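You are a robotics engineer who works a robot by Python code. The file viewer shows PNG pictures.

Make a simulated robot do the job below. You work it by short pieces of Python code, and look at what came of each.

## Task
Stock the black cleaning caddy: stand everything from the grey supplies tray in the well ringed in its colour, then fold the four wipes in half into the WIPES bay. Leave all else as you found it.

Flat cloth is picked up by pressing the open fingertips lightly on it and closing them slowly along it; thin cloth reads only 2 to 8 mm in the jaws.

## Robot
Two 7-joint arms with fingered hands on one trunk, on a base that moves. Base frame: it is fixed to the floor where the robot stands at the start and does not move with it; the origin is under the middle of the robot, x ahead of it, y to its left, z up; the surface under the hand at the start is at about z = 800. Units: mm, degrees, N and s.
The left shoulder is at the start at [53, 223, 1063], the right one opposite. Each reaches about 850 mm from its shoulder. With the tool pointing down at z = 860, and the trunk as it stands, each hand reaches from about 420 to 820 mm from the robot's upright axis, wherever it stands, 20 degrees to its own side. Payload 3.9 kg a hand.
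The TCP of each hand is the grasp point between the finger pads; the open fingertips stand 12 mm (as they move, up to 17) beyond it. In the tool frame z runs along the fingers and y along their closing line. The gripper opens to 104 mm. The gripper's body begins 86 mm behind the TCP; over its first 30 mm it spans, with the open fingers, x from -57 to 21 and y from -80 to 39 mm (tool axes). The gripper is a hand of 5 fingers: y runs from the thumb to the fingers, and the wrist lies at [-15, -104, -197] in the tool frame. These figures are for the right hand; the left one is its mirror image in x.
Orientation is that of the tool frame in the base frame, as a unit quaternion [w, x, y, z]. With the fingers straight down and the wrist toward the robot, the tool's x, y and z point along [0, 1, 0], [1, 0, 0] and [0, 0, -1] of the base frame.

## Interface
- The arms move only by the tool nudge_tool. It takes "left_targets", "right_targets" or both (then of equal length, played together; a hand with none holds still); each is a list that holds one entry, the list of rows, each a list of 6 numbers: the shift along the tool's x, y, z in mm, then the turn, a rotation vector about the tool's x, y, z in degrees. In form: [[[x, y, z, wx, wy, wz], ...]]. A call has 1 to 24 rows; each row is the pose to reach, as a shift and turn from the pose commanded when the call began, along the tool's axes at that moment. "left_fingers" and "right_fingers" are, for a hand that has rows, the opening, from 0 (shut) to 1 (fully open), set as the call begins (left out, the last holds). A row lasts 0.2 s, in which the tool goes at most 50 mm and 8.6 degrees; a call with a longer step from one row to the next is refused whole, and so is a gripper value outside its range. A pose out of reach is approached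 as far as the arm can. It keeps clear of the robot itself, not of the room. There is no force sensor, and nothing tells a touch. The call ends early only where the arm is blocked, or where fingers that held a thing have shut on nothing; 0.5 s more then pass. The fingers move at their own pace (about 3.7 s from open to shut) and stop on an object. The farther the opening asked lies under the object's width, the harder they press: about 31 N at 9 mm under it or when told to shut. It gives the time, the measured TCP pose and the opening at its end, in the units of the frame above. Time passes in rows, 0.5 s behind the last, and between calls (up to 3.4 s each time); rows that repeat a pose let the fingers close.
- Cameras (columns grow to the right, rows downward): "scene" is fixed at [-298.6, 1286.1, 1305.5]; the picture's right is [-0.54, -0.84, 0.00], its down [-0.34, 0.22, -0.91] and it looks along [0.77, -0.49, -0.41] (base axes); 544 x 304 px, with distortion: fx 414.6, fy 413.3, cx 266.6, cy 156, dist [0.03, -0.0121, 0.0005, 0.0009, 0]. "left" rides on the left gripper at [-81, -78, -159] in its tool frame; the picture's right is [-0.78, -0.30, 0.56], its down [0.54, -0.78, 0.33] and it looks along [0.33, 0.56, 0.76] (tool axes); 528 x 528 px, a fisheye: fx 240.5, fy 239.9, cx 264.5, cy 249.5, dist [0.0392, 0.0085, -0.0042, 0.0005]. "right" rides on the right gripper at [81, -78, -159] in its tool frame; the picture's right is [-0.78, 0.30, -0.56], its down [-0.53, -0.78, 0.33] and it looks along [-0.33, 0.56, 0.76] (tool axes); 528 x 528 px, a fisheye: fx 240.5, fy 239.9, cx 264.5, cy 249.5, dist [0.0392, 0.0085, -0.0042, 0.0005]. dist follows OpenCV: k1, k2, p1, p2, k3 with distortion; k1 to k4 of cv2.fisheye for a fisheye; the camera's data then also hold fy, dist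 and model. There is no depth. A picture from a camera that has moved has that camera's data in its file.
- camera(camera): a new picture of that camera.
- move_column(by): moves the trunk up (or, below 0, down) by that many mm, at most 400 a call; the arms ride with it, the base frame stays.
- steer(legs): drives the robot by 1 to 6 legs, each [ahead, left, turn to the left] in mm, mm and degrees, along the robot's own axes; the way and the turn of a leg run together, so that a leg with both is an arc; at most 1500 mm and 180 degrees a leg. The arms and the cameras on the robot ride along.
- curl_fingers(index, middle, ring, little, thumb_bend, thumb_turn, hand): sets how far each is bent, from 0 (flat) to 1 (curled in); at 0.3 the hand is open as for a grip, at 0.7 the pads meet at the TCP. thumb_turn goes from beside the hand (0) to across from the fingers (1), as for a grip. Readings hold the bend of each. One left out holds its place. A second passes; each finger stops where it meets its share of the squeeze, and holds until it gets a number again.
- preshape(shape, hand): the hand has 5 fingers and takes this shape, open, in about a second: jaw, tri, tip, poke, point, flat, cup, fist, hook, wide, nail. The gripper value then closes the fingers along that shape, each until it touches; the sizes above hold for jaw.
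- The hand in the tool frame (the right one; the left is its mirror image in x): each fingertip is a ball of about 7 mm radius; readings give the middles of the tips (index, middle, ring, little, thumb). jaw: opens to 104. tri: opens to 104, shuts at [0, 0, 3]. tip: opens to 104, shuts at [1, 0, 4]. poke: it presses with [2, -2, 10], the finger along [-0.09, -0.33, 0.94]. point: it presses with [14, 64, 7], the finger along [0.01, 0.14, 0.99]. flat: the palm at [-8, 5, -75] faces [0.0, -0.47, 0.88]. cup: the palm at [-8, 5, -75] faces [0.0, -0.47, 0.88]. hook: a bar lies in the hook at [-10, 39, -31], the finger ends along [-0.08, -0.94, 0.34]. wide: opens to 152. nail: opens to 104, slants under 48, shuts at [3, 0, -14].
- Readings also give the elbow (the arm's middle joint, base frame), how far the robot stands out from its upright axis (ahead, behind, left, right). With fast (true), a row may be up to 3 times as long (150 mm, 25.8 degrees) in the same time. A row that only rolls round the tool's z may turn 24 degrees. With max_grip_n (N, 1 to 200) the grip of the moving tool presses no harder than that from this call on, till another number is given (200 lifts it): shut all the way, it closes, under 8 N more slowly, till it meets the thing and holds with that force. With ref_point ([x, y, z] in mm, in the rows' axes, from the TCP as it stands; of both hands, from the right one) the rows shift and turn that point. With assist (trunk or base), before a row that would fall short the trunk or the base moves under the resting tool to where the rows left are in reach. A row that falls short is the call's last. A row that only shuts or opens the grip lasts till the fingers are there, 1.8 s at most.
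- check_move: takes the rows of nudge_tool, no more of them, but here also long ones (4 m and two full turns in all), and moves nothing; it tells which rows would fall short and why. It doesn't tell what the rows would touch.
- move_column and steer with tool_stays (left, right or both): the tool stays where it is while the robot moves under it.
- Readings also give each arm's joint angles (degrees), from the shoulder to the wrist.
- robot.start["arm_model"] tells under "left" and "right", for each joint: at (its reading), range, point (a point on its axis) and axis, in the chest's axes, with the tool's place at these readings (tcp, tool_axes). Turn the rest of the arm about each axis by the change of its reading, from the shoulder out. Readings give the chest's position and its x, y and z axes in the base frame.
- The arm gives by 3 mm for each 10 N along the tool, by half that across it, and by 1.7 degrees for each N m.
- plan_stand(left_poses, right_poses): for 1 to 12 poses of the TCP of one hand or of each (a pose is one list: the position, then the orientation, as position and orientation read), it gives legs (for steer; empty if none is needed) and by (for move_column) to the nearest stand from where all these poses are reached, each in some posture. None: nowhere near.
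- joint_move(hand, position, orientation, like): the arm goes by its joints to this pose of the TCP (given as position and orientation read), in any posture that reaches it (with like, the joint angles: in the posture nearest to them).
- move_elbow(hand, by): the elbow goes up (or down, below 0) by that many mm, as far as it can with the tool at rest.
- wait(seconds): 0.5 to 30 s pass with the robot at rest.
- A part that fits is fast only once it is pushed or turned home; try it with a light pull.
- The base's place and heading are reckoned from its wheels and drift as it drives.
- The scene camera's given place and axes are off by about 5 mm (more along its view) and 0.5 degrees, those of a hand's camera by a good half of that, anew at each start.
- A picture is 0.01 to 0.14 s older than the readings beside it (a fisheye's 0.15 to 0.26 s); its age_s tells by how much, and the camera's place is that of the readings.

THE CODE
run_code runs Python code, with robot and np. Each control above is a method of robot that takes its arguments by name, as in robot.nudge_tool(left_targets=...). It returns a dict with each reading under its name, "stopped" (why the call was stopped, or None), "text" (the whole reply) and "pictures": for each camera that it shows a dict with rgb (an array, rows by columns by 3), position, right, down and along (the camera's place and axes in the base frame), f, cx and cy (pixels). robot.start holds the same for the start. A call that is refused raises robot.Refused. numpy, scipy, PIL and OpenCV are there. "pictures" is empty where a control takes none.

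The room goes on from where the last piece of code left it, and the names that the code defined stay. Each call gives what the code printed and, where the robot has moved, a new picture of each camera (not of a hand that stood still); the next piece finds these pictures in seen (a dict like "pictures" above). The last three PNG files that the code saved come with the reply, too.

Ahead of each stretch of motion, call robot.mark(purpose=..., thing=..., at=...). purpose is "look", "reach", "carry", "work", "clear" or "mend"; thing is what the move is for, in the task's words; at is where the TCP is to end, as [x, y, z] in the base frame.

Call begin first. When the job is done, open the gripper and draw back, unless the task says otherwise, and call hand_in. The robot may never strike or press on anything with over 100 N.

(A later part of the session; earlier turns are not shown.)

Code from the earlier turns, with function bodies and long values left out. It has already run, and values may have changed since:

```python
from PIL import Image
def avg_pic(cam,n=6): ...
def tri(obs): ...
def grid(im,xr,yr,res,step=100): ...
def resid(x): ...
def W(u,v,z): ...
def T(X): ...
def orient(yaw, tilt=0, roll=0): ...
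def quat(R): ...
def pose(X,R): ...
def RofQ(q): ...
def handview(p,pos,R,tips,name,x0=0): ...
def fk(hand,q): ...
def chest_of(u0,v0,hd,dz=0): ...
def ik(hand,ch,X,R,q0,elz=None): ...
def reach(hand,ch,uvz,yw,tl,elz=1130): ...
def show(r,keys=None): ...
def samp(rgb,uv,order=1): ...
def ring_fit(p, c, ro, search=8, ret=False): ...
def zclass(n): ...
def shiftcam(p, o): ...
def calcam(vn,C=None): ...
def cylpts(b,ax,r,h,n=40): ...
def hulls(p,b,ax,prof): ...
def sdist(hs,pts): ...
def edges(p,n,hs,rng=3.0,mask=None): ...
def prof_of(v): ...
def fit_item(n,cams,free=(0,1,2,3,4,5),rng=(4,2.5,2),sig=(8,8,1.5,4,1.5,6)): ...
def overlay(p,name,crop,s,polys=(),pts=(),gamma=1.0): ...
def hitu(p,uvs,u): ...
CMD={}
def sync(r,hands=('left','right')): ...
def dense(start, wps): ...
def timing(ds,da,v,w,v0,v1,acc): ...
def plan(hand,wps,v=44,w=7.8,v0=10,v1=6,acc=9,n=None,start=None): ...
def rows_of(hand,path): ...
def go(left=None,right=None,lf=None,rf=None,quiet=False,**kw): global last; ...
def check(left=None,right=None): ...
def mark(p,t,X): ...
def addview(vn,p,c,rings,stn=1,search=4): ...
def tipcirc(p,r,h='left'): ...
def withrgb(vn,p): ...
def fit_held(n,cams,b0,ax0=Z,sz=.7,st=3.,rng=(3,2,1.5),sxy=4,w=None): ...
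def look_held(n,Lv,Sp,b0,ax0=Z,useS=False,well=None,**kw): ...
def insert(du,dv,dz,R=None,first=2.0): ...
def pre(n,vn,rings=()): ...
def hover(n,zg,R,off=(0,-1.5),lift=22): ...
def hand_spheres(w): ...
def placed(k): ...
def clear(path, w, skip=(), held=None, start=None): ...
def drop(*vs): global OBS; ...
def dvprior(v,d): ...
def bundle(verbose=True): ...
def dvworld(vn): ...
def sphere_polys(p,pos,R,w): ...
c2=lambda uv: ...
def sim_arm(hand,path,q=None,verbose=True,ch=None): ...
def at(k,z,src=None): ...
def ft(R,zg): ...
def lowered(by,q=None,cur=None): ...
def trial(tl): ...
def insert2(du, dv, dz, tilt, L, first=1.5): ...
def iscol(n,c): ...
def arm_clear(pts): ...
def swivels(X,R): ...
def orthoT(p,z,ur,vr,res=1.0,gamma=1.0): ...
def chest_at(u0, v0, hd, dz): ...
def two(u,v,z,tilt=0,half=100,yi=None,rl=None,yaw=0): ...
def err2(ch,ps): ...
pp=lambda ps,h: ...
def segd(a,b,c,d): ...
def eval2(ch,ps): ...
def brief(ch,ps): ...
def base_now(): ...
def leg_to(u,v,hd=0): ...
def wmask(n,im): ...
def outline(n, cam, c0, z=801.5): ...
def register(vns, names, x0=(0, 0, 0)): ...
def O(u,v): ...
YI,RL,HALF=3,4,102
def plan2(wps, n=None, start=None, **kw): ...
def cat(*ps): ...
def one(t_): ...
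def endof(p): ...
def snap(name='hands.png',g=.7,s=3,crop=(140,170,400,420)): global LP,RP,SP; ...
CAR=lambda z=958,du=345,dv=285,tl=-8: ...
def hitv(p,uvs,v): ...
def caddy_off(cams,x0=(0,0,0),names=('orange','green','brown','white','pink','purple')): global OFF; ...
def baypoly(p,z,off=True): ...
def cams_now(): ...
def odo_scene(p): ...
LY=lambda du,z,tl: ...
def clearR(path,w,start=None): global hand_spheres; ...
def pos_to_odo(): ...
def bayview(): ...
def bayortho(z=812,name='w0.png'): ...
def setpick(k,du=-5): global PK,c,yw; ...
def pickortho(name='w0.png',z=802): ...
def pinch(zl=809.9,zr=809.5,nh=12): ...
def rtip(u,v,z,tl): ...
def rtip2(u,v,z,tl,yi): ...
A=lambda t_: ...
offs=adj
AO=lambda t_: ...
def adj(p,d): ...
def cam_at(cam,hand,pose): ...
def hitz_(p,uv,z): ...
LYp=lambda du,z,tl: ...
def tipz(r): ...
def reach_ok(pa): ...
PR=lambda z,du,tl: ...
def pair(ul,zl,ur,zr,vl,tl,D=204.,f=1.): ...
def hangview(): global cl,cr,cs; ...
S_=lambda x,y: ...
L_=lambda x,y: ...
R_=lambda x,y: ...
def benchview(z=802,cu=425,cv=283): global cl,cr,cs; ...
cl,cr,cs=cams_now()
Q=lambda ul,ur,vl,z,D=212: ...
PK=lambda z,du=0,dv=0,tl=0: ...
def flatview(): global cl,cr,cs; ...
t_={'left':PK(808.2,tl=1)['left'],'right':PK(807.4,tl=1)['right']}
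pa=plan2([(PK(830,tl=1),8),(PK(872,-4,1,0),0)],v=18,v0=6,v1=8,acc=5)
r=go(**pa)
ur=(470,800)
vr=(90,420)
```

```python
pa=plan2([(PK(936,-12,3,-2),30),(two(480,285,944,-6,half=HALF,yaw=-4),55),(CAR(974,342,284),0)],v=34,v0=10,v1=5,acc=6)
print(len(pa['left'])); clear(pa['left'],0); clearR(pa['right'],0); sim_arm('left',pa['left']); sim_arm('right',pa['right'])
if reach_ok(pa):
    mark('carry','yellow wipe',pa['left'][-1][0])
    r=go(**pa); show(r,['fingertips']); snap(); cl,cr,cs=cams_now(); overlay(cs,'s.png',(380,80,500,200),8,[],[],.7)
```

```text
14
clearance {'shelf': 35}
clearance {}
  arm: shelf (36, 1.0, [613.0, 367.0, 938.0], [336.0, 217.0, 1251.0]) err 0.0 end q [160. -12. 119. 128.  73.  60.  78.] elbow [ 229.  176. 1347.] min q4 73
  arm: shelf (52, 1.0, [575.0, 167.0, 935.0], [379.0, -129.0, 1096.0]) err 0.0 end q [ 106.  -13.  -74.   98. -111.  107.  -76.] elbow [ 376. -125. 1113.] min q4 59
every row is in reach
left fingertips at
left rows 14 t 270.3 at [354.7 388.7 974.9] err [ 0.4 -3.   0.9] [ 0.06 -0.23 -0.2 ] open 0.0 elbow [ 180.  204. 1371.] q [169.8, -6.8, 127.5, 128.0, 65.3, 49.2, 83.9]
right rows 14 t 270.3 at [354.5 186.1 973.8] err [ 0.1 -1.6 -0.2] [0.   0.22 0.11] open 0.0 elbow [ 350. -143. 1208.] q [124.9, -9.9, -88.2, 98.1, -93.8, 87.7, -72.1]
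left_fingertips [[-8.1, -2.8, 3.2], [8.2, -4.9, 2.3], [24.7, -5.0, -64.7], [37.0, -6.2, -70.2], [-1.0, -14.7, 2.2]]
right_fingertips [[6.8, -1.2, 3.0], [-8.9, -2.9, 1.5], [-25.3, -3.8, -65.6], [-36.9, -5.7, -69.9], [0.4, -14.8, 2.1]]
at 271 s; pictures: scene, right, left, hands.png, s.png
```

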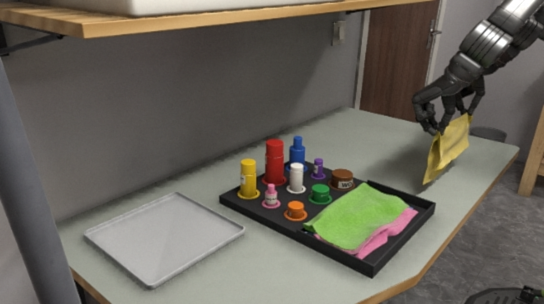

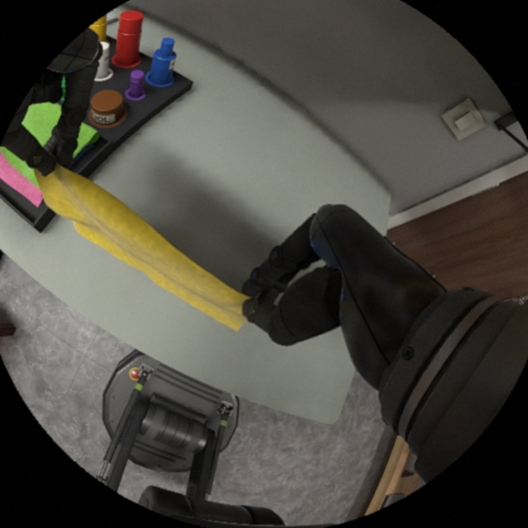

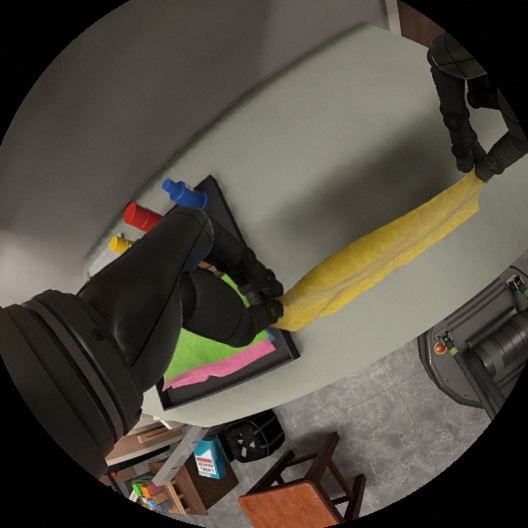

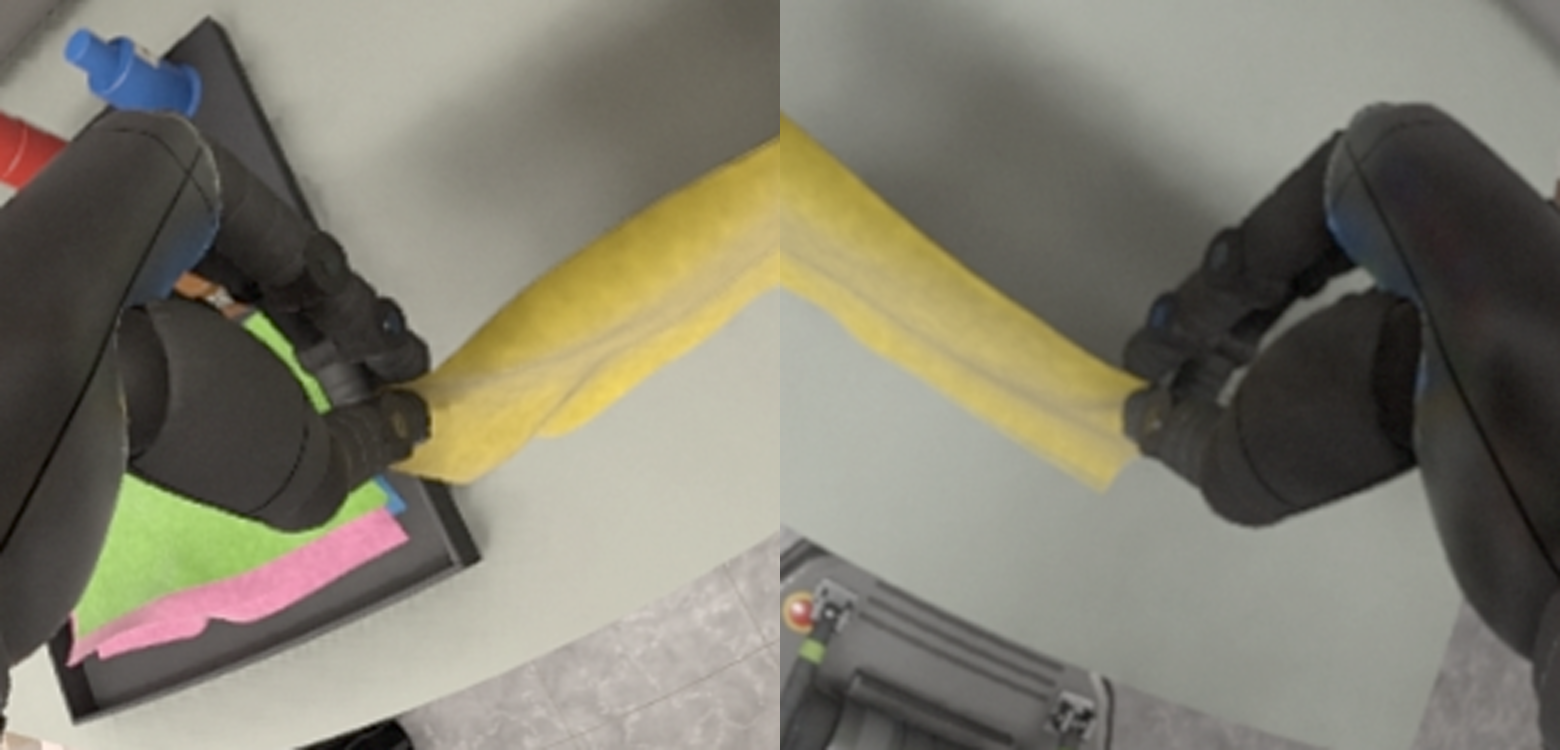

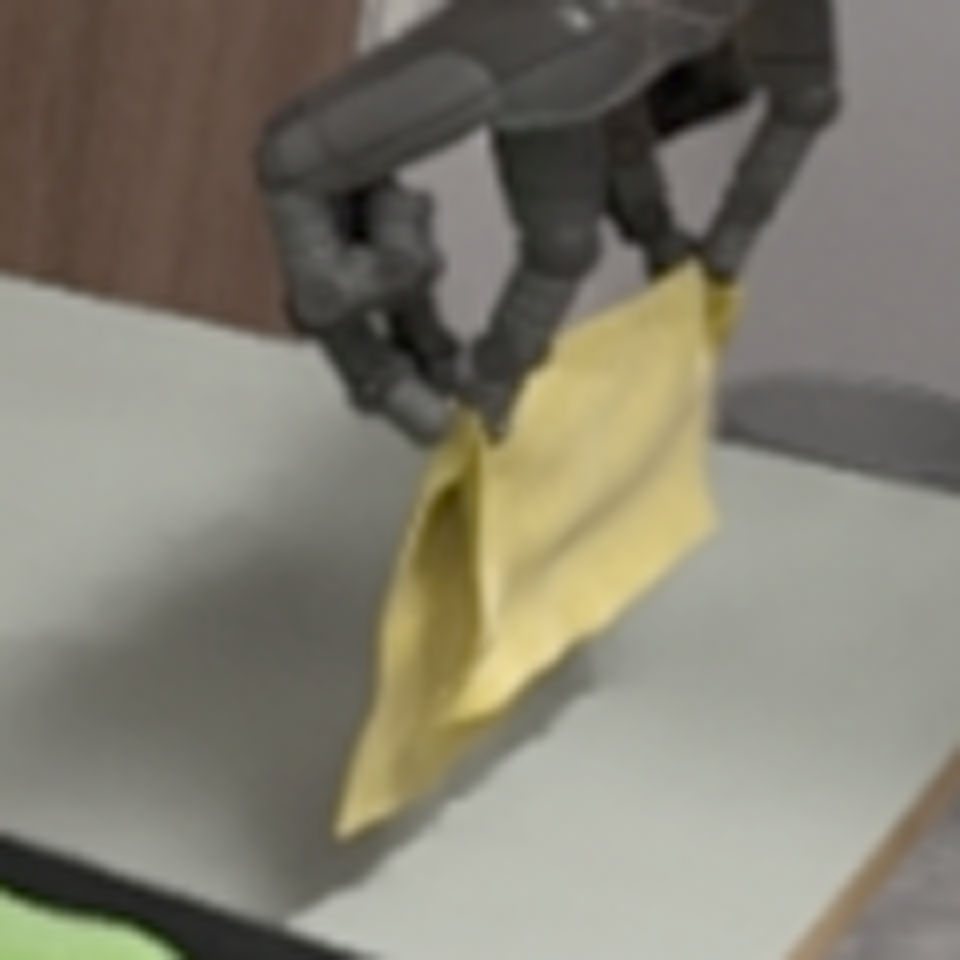

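```python
snap(); SP=avg_pic('scene',10); cl,cr,cs=cams_now(); so=odo_scene(cs)
overlay(cs,'s.png',(410,105,480,195),13,[],[],.7)
Image.fromarray(np.hstack([overlay(cl,None,(255,230,395,350),6.5,[],[],.6),overlay(cr,None,(20,150,160,270),6.5,[],[],.6)])).save('hands.png')
S_=lambda x,y:np.array([[380+x/8-.5,80+y/8-.5]]); L_=lambda x,y:np.array([[140+x/3-.5,170+y/3-.5]]); R_=lambda x,y:np.array([[128+(x-780)/3-.5,170+y/3-.5]])
X,res=tri([(so,S_(718,527)),(cr,R_(1105,492))]); print('near-right',T(X).round(1),np.round(res,1))
X,res=tri([(so,S_(490,632)),(cl,L_(468,484))]); print('near-left bend',T(X).round(1),np.round(res,1))
print('far-left',[hitv(so,S_(338,838),v).round(0).tolist() for v in(385,395,405,415)])
```

```text
near-right [326.7 153.9 870.2] [0.6 0.6]
near-left bend [322.4 400.7 914.2] [1.4 1.4]
far-left [[[358.0, 385.0, 827.0]], [[354.0, 395.0, 832.0]], [[351.0, 405.0, 838.0]], [[348.0, 415.0, 843.0]]]
at 271 s; pictures: s.png, hands.png
```

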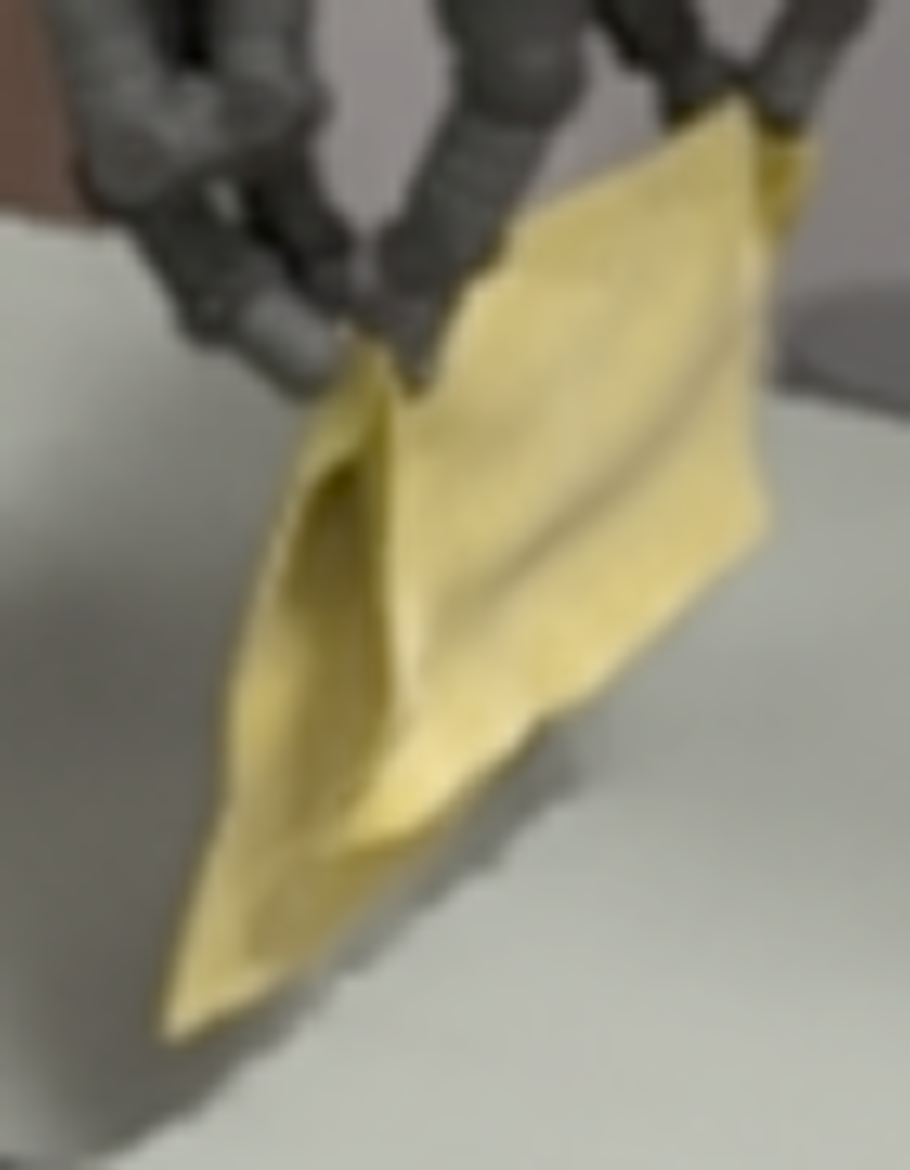

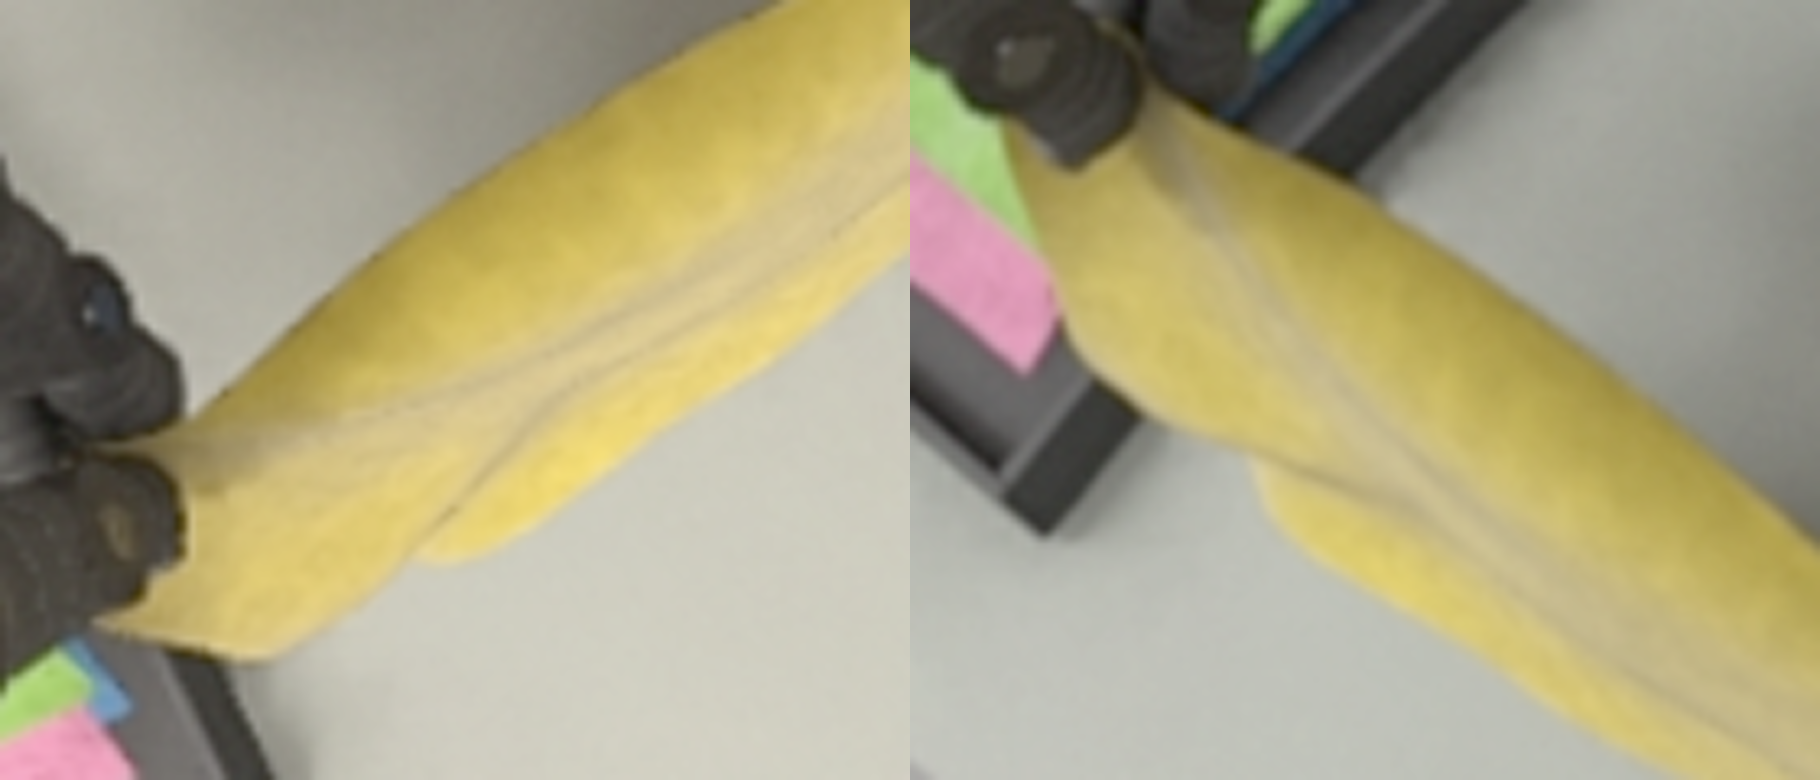

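```python
base=CAR(974,342,284)
pa=cat(*[one(offs(base,dl=(du,0,dz),dr=(du,0,dz))) for du,dz in((22,6),(-22,10),(14,10),(0,10))])
if reach_ok(pa):
    mark('mend','yellow wipe',pa['left'][-1][0]); r=go(**pa)
    for i in range(3): snap()
    cl,cr,cs=cams_now(); overlay(cs,'s.png',(410,100,480,190),13,[],[],.7)
    Image.fromarray(np.hstack([overlay(cl,None,(255,230,395,350),6.5,[],[],.6),overlay(cr,None,(20,150,160,270),6.5,[],[],.6)])).save('hands.png')
```

```text
every row is in reach
left fingertips at
left rows 4 t 272.8 at [354.  389.  985.4] err [-0.3 -2.7  1.4] [ 0.01 -0.12  0.12] open 0.0 elbow [ 179.  196. 1371.] q [169.8, -8.2, 126.3, 127.2, 64.3, 51.2, 85.6]
right rows 4 t 272.8 at [353.4 186.  984.3] err [-0.9 -1.6  0.3] [ 0.2  -0.21  0.08] open 0.0 elbow [ 340. -146. 1227.] q [128.7, -9.6, -89.6, 97.8, -90.6, 85.1, -72.4]
at 275 s; pictures: scene, right, left, s.png, hands.png
```

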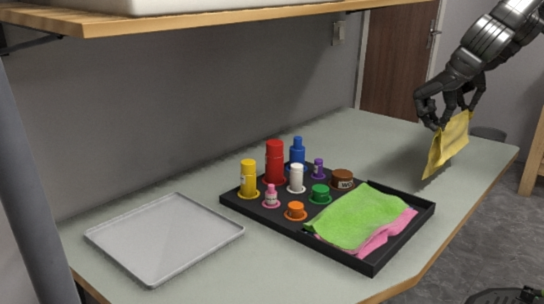

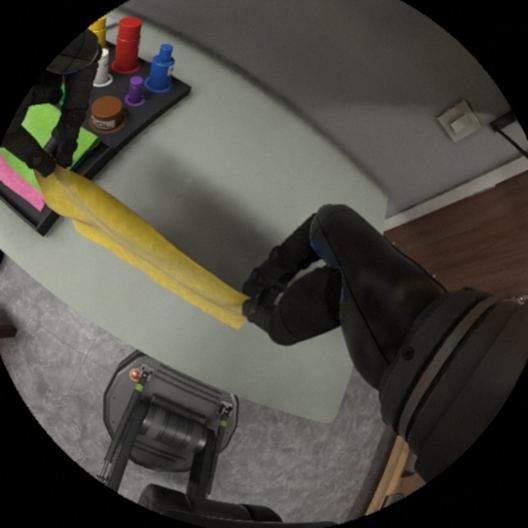

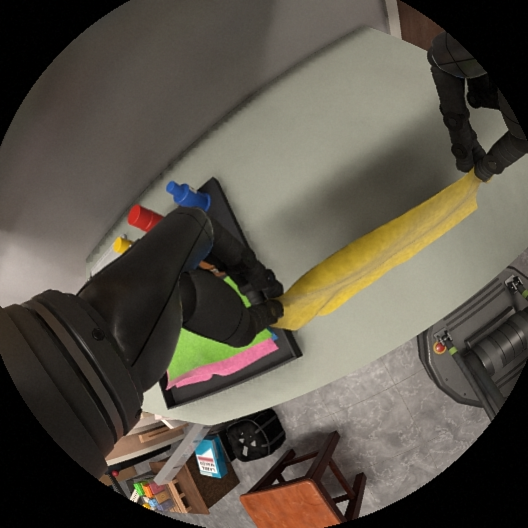

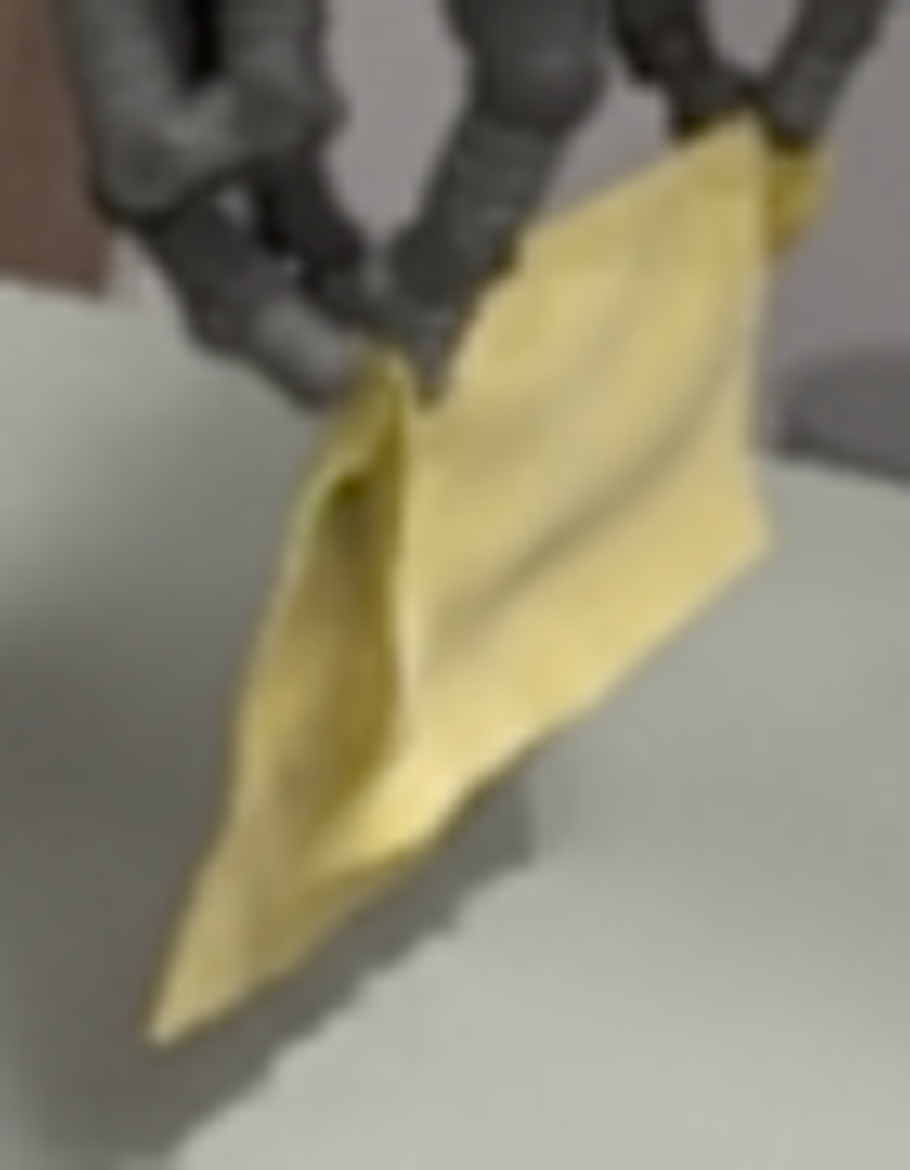

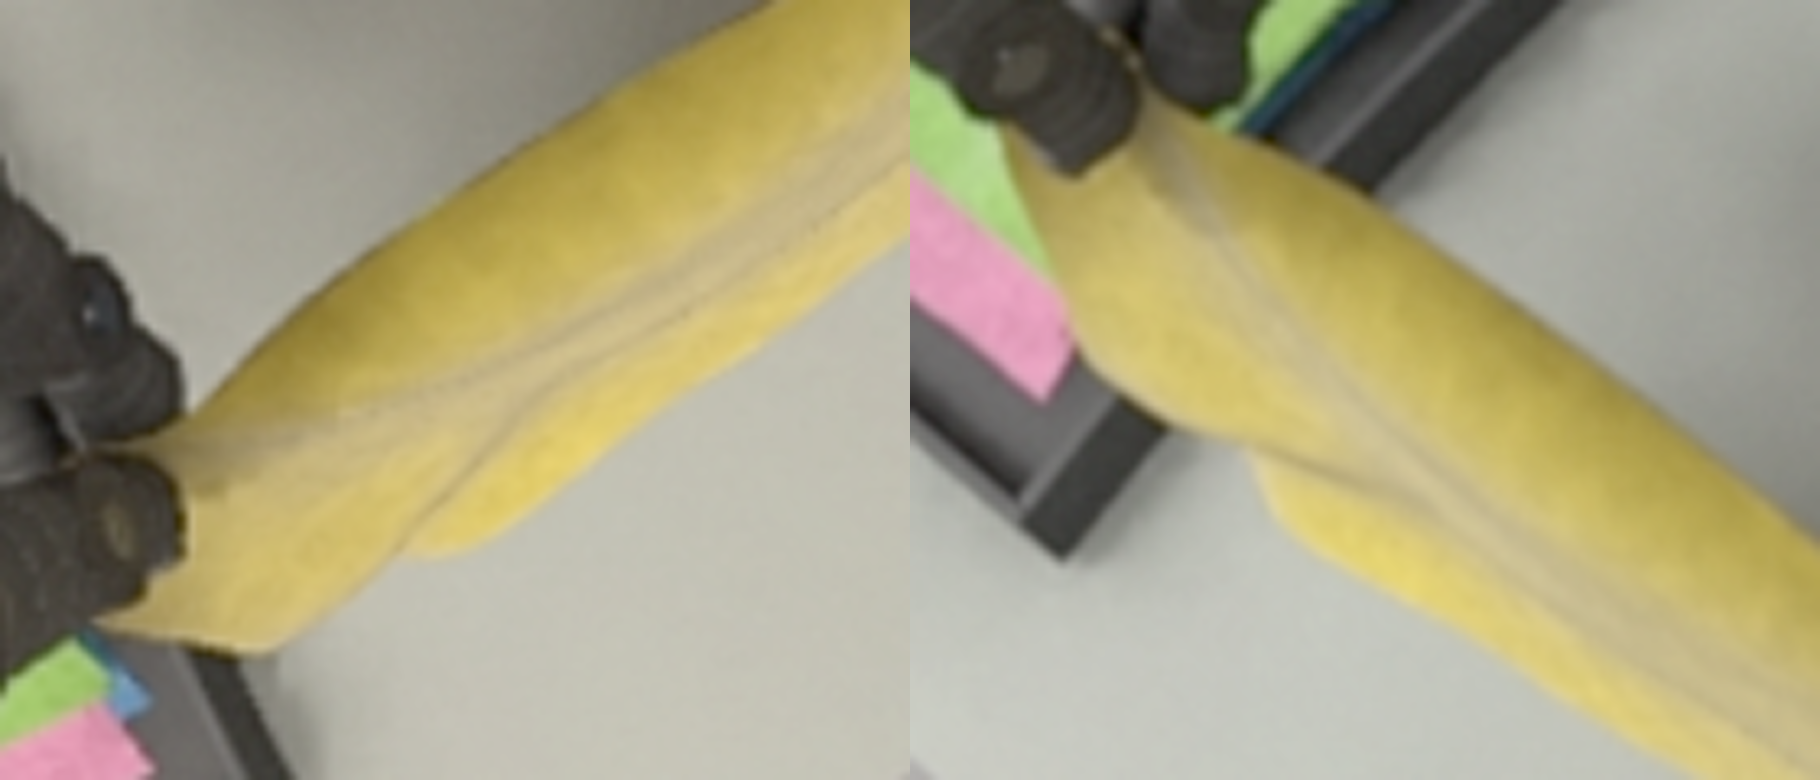

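```python
so=odo_scene(cs)
S_=lambda x,y:np.array([[410+x/13-.5,100+y/13-.5]]); L_=lambda x,y:np.array([[255+x/6.5-.5,230+y/6.5-.5]]); R_=lambda x,y:np.array([[20+(x-910)/6.5-.5,150+y/6.5-.5]])
B,res=tri([(so,S_(412,715)),(cl,L_(265,655)),(cr,R_(1085,355))]); print('bend',T(B).round(1),np.round(res,1))
H,res=tri([(so,S_(430,845)),(cl,L_(455,557)),(cr,R_(1275,515))]); print('hem bulge',T(H).round(1),np.round(res,1))
for v in(355,365,375,385,395,405,415):
    p=hitv(so,S_(300,885),v)[0]; print(v,p.round(0),'to bend',np.linalg.norm(p-T(B)).round(0),'to hem bulge',np.linalg.norm(p-T(H)).round(0),'| far-left',hitv(so,S_(150,1047),v)[0].round(0))
```

```text
bend [323.  402.  924.9] [1.6 1.5 1.4]
hem bulge [325.5 374.5 889.7] [3.4 2.  1.7]
355 [349. 355. 865.] to bend 80.0 to hem bulge 39.0 | far-left [371. 355. 823.]
365 [346. 365. 870.] to bend 70.0 to hem bulge 30.0 | far-left [368. 365. 828.]
375 [343. 375. 875.] to bend 61.0 to hem bulge 23.0 | far-left [365. 375. 833.]
385 [340. 385. 879.] to bend 52.0 to hem bulge 21.0 | far-left [361. 385. 838.]
395 [337. 395. 884.] to bend 44.0 to hem bulge 24.0 | far-left [358. 395. 843.]
405 [334. 405. 888.] to bend 38.0 to hem bulge 32.0 | far-left [355. 405. 848.]
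415 [331. 415. 893.] to bend 36.0 to hem bulge 41.0 | far-left [351. 415. 853.]
at 275 s; pictures: none, as the robot has not moved
```

```python
bx,bh=base_now(); tgt=CMD['left'][0]+W(3,328,0)-W(bx[0],bx[1],0)
mark('carry','yellow wipe',tgt)
lg=leg_to(3,328); print(lg)
r=robot.steer(legs=[lg]); last=r; sync(last); print(r['stopped'],base_now(),{k:T(CMD[k][0]).round(1) for k in CMD})
snap(); cl,cr,cs=cams_now(); caddy_off([cl,cr]); pos_to_odo()
overlay(cs,'s.png',(320,120,450,265),8,[],[],.7)
Image.fromarray(np.hstack([overlay(cl,None,(240,130,520,360),3.2,[],[],.7),overlay(cr,None,(10,130,290,360),3.2,[],[],.7)])).save('hands.png')
```

```text
[-8.9, 322.3, -0.1]
None (array([  0.45459841, 334.01852245]), np.float64(0.29999999999999716)) {'left': array([339.7, 720.2, 984.5]), 'right': array([339.6, 517.5, 983.9])}
caddy [-5.25  1.77  0.11] n 240 med 0.46 bay centre [382.1 610.6]
at 277 s; pictures: scene, right, left, s.png, hands.png
```

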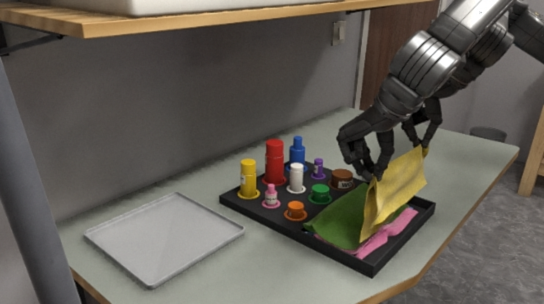

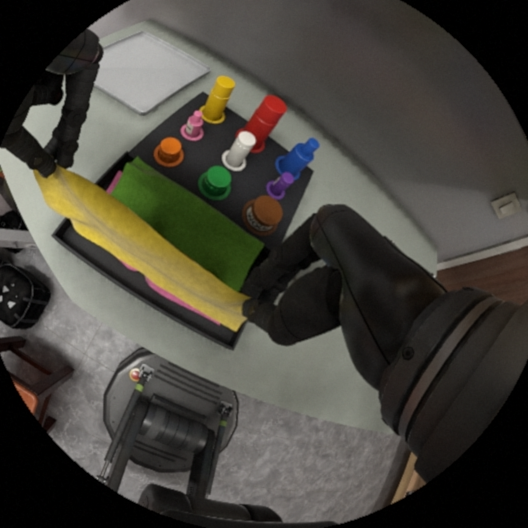

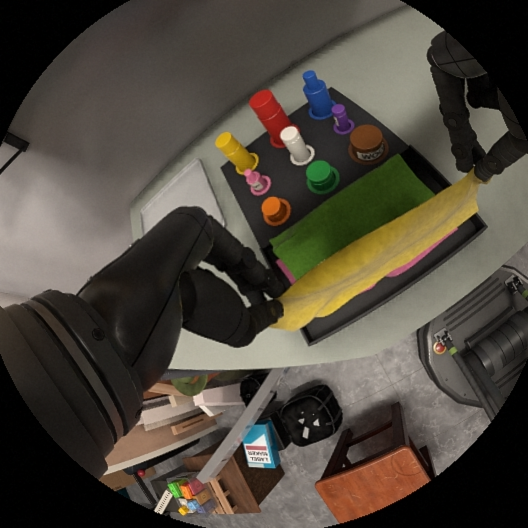

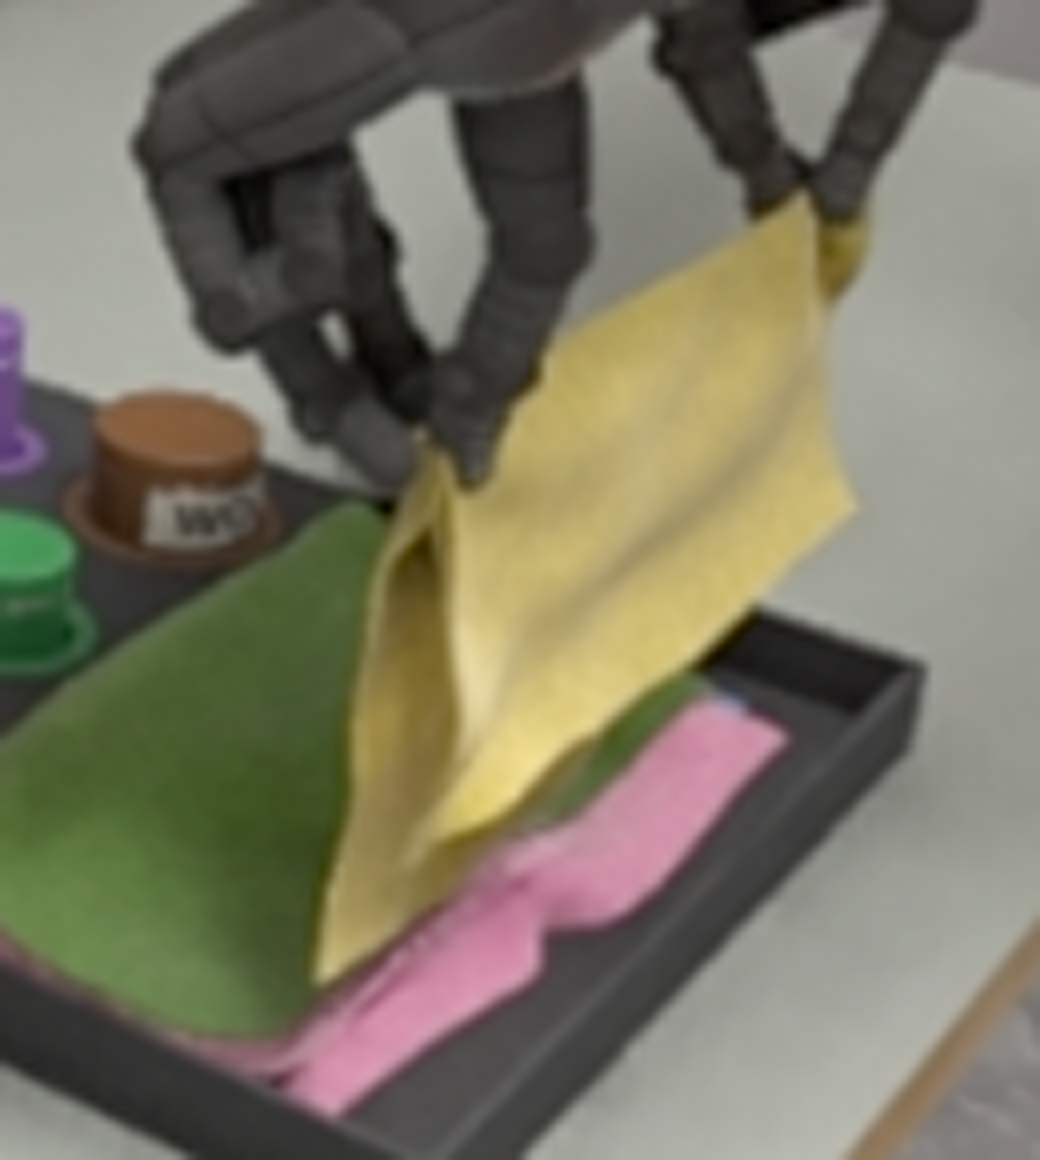

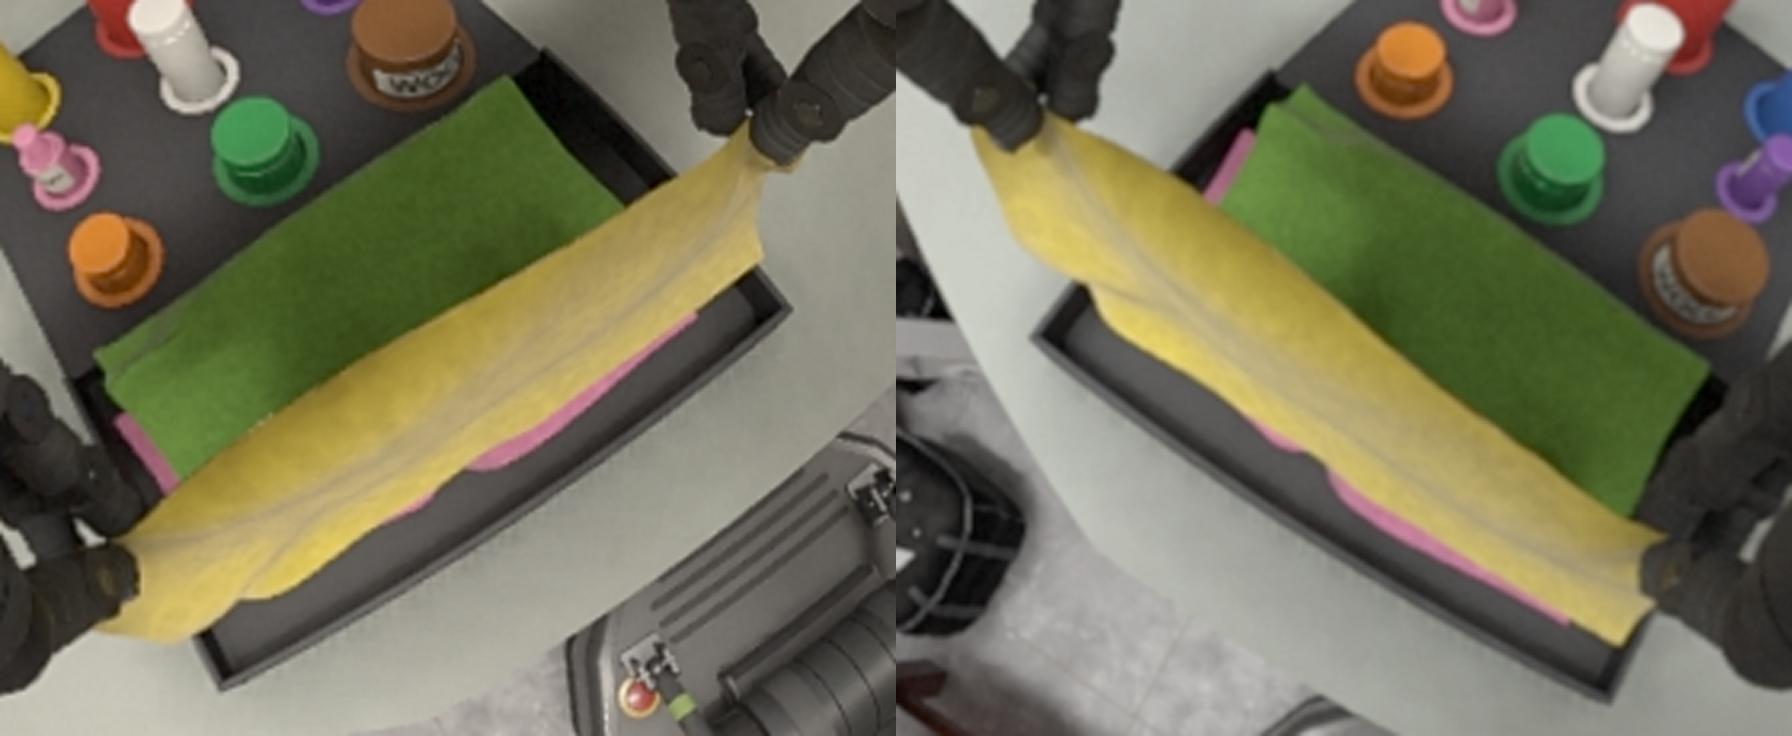

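```python
so=odo_scene(cs)
S_=lambda x,y:np.array([[320+x/8-.5,120+y/8-.5]]); L_=lambda x,y:np.array([[240+x/3.2-.5,130+y/3.2-.5]]); R_=lambda x,y:np.array([[10+(x-896)/3.2-.5,130+y/3.2-.5]])
X,res=tri([(so,S_(860,510)),(cl,L_(765,260)),(cr,R_(1622,645))]); print('near-right',T(X).round(1),np.round(res,1))
tl_=T(last['left_position'])
for dv in(-4,6,16,26): print(dv,'far-left',(hitv(so,S_(316,988),tl_[1]+dv)[0]-tl_).round(0),'near tip',(hitv(so,S_(405,868),tl_[1]+dv)[0]-tl_).round(0))
print(O(303,464),O(473,754))
```

```text
near-right [314.9 486.2 881.3] [0.8 0.2 0.8]
-4 far-left [   4.   -4. -156.] near tip [ -15.   -4. -113.]
6 far-left [  -1.    6. -148.] near tip [ -19.    6. -106.]
16 far-left [  -6.   16. -140.] near tip [-24.  16. -99.]
26 far-left [ -11.   26. -132.] near tip [-29.  26. -92.]
[297.43134822 465.47987552] [466.86215156 755.81279284]
at 277 s; pictures: none, as the robot has not moved
```

```python
ub=O(388,609)[0]; vb=O(388,609)[1]+4
YL=lambda u,z,tl:two(u,vb,z,tl,half=HALF)
pa=plan2([(YL(330,954,-8),8),(YL(353,923,-7),12),(YL(389,886,-2),30),(YL(415,860,3),12),(YL(424,850,5),0)],v=18,v0=9,v1=4,acc=5)
print([T(p[0]).round(0).tolist() for p in pa['left']]); clear(pa['left'],0); clearR(pa['right'],0)
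if reach_ok(pa):
    mark('work','yellow wipe, folded into the WIPES bay',pa['left'][-1][0]); r=go(**pa); snap(); bayview(); bayortho(822)
```

```text
[[337.0, 719.0, 975.0], [332.0, 717.0, 961.0], [336.0, 717.0, 945.0], [346.0, 717.0, 932.0], [357.0, 717.0, 919.0], [368.0, 717.0, 907.0], [380.0, 717.0, 895.0], [391.0, 717.0, 884.0], [403.0, 717.0, 872.0], [413.0, 717.0, 862.0], [420.0, 717.0, 854.0], [424.0, 717.0, 850.0]]
clearance {}
clearance {'brown': 31}
every row is in reach
left fingertips at
left rows 12 t 280.3 at [424.2 715.8 850.3] err [ 0.2 -0.8  0.3] [ 0.11  0.2  -0.09] open 0.0 elbow [ 268.  607. 1304.] q [148.7, 6.6, 140.9, 126.6, 114.4, 48.0, 41.3]
right rows 12 t 280.3 at [424.2 512.  850. ] err [ 0.2 -0.6  0. ] [ 0.02 -0.    0.1 ] open 0.0 elbow [ 372.  181. 1059.] q [97.7, -8.9, -94.4, 97.8, -133.3, 93.2, -74.5]
at 281 s; pictures: scene, right, left, hands.png, s.png, w0.png
```

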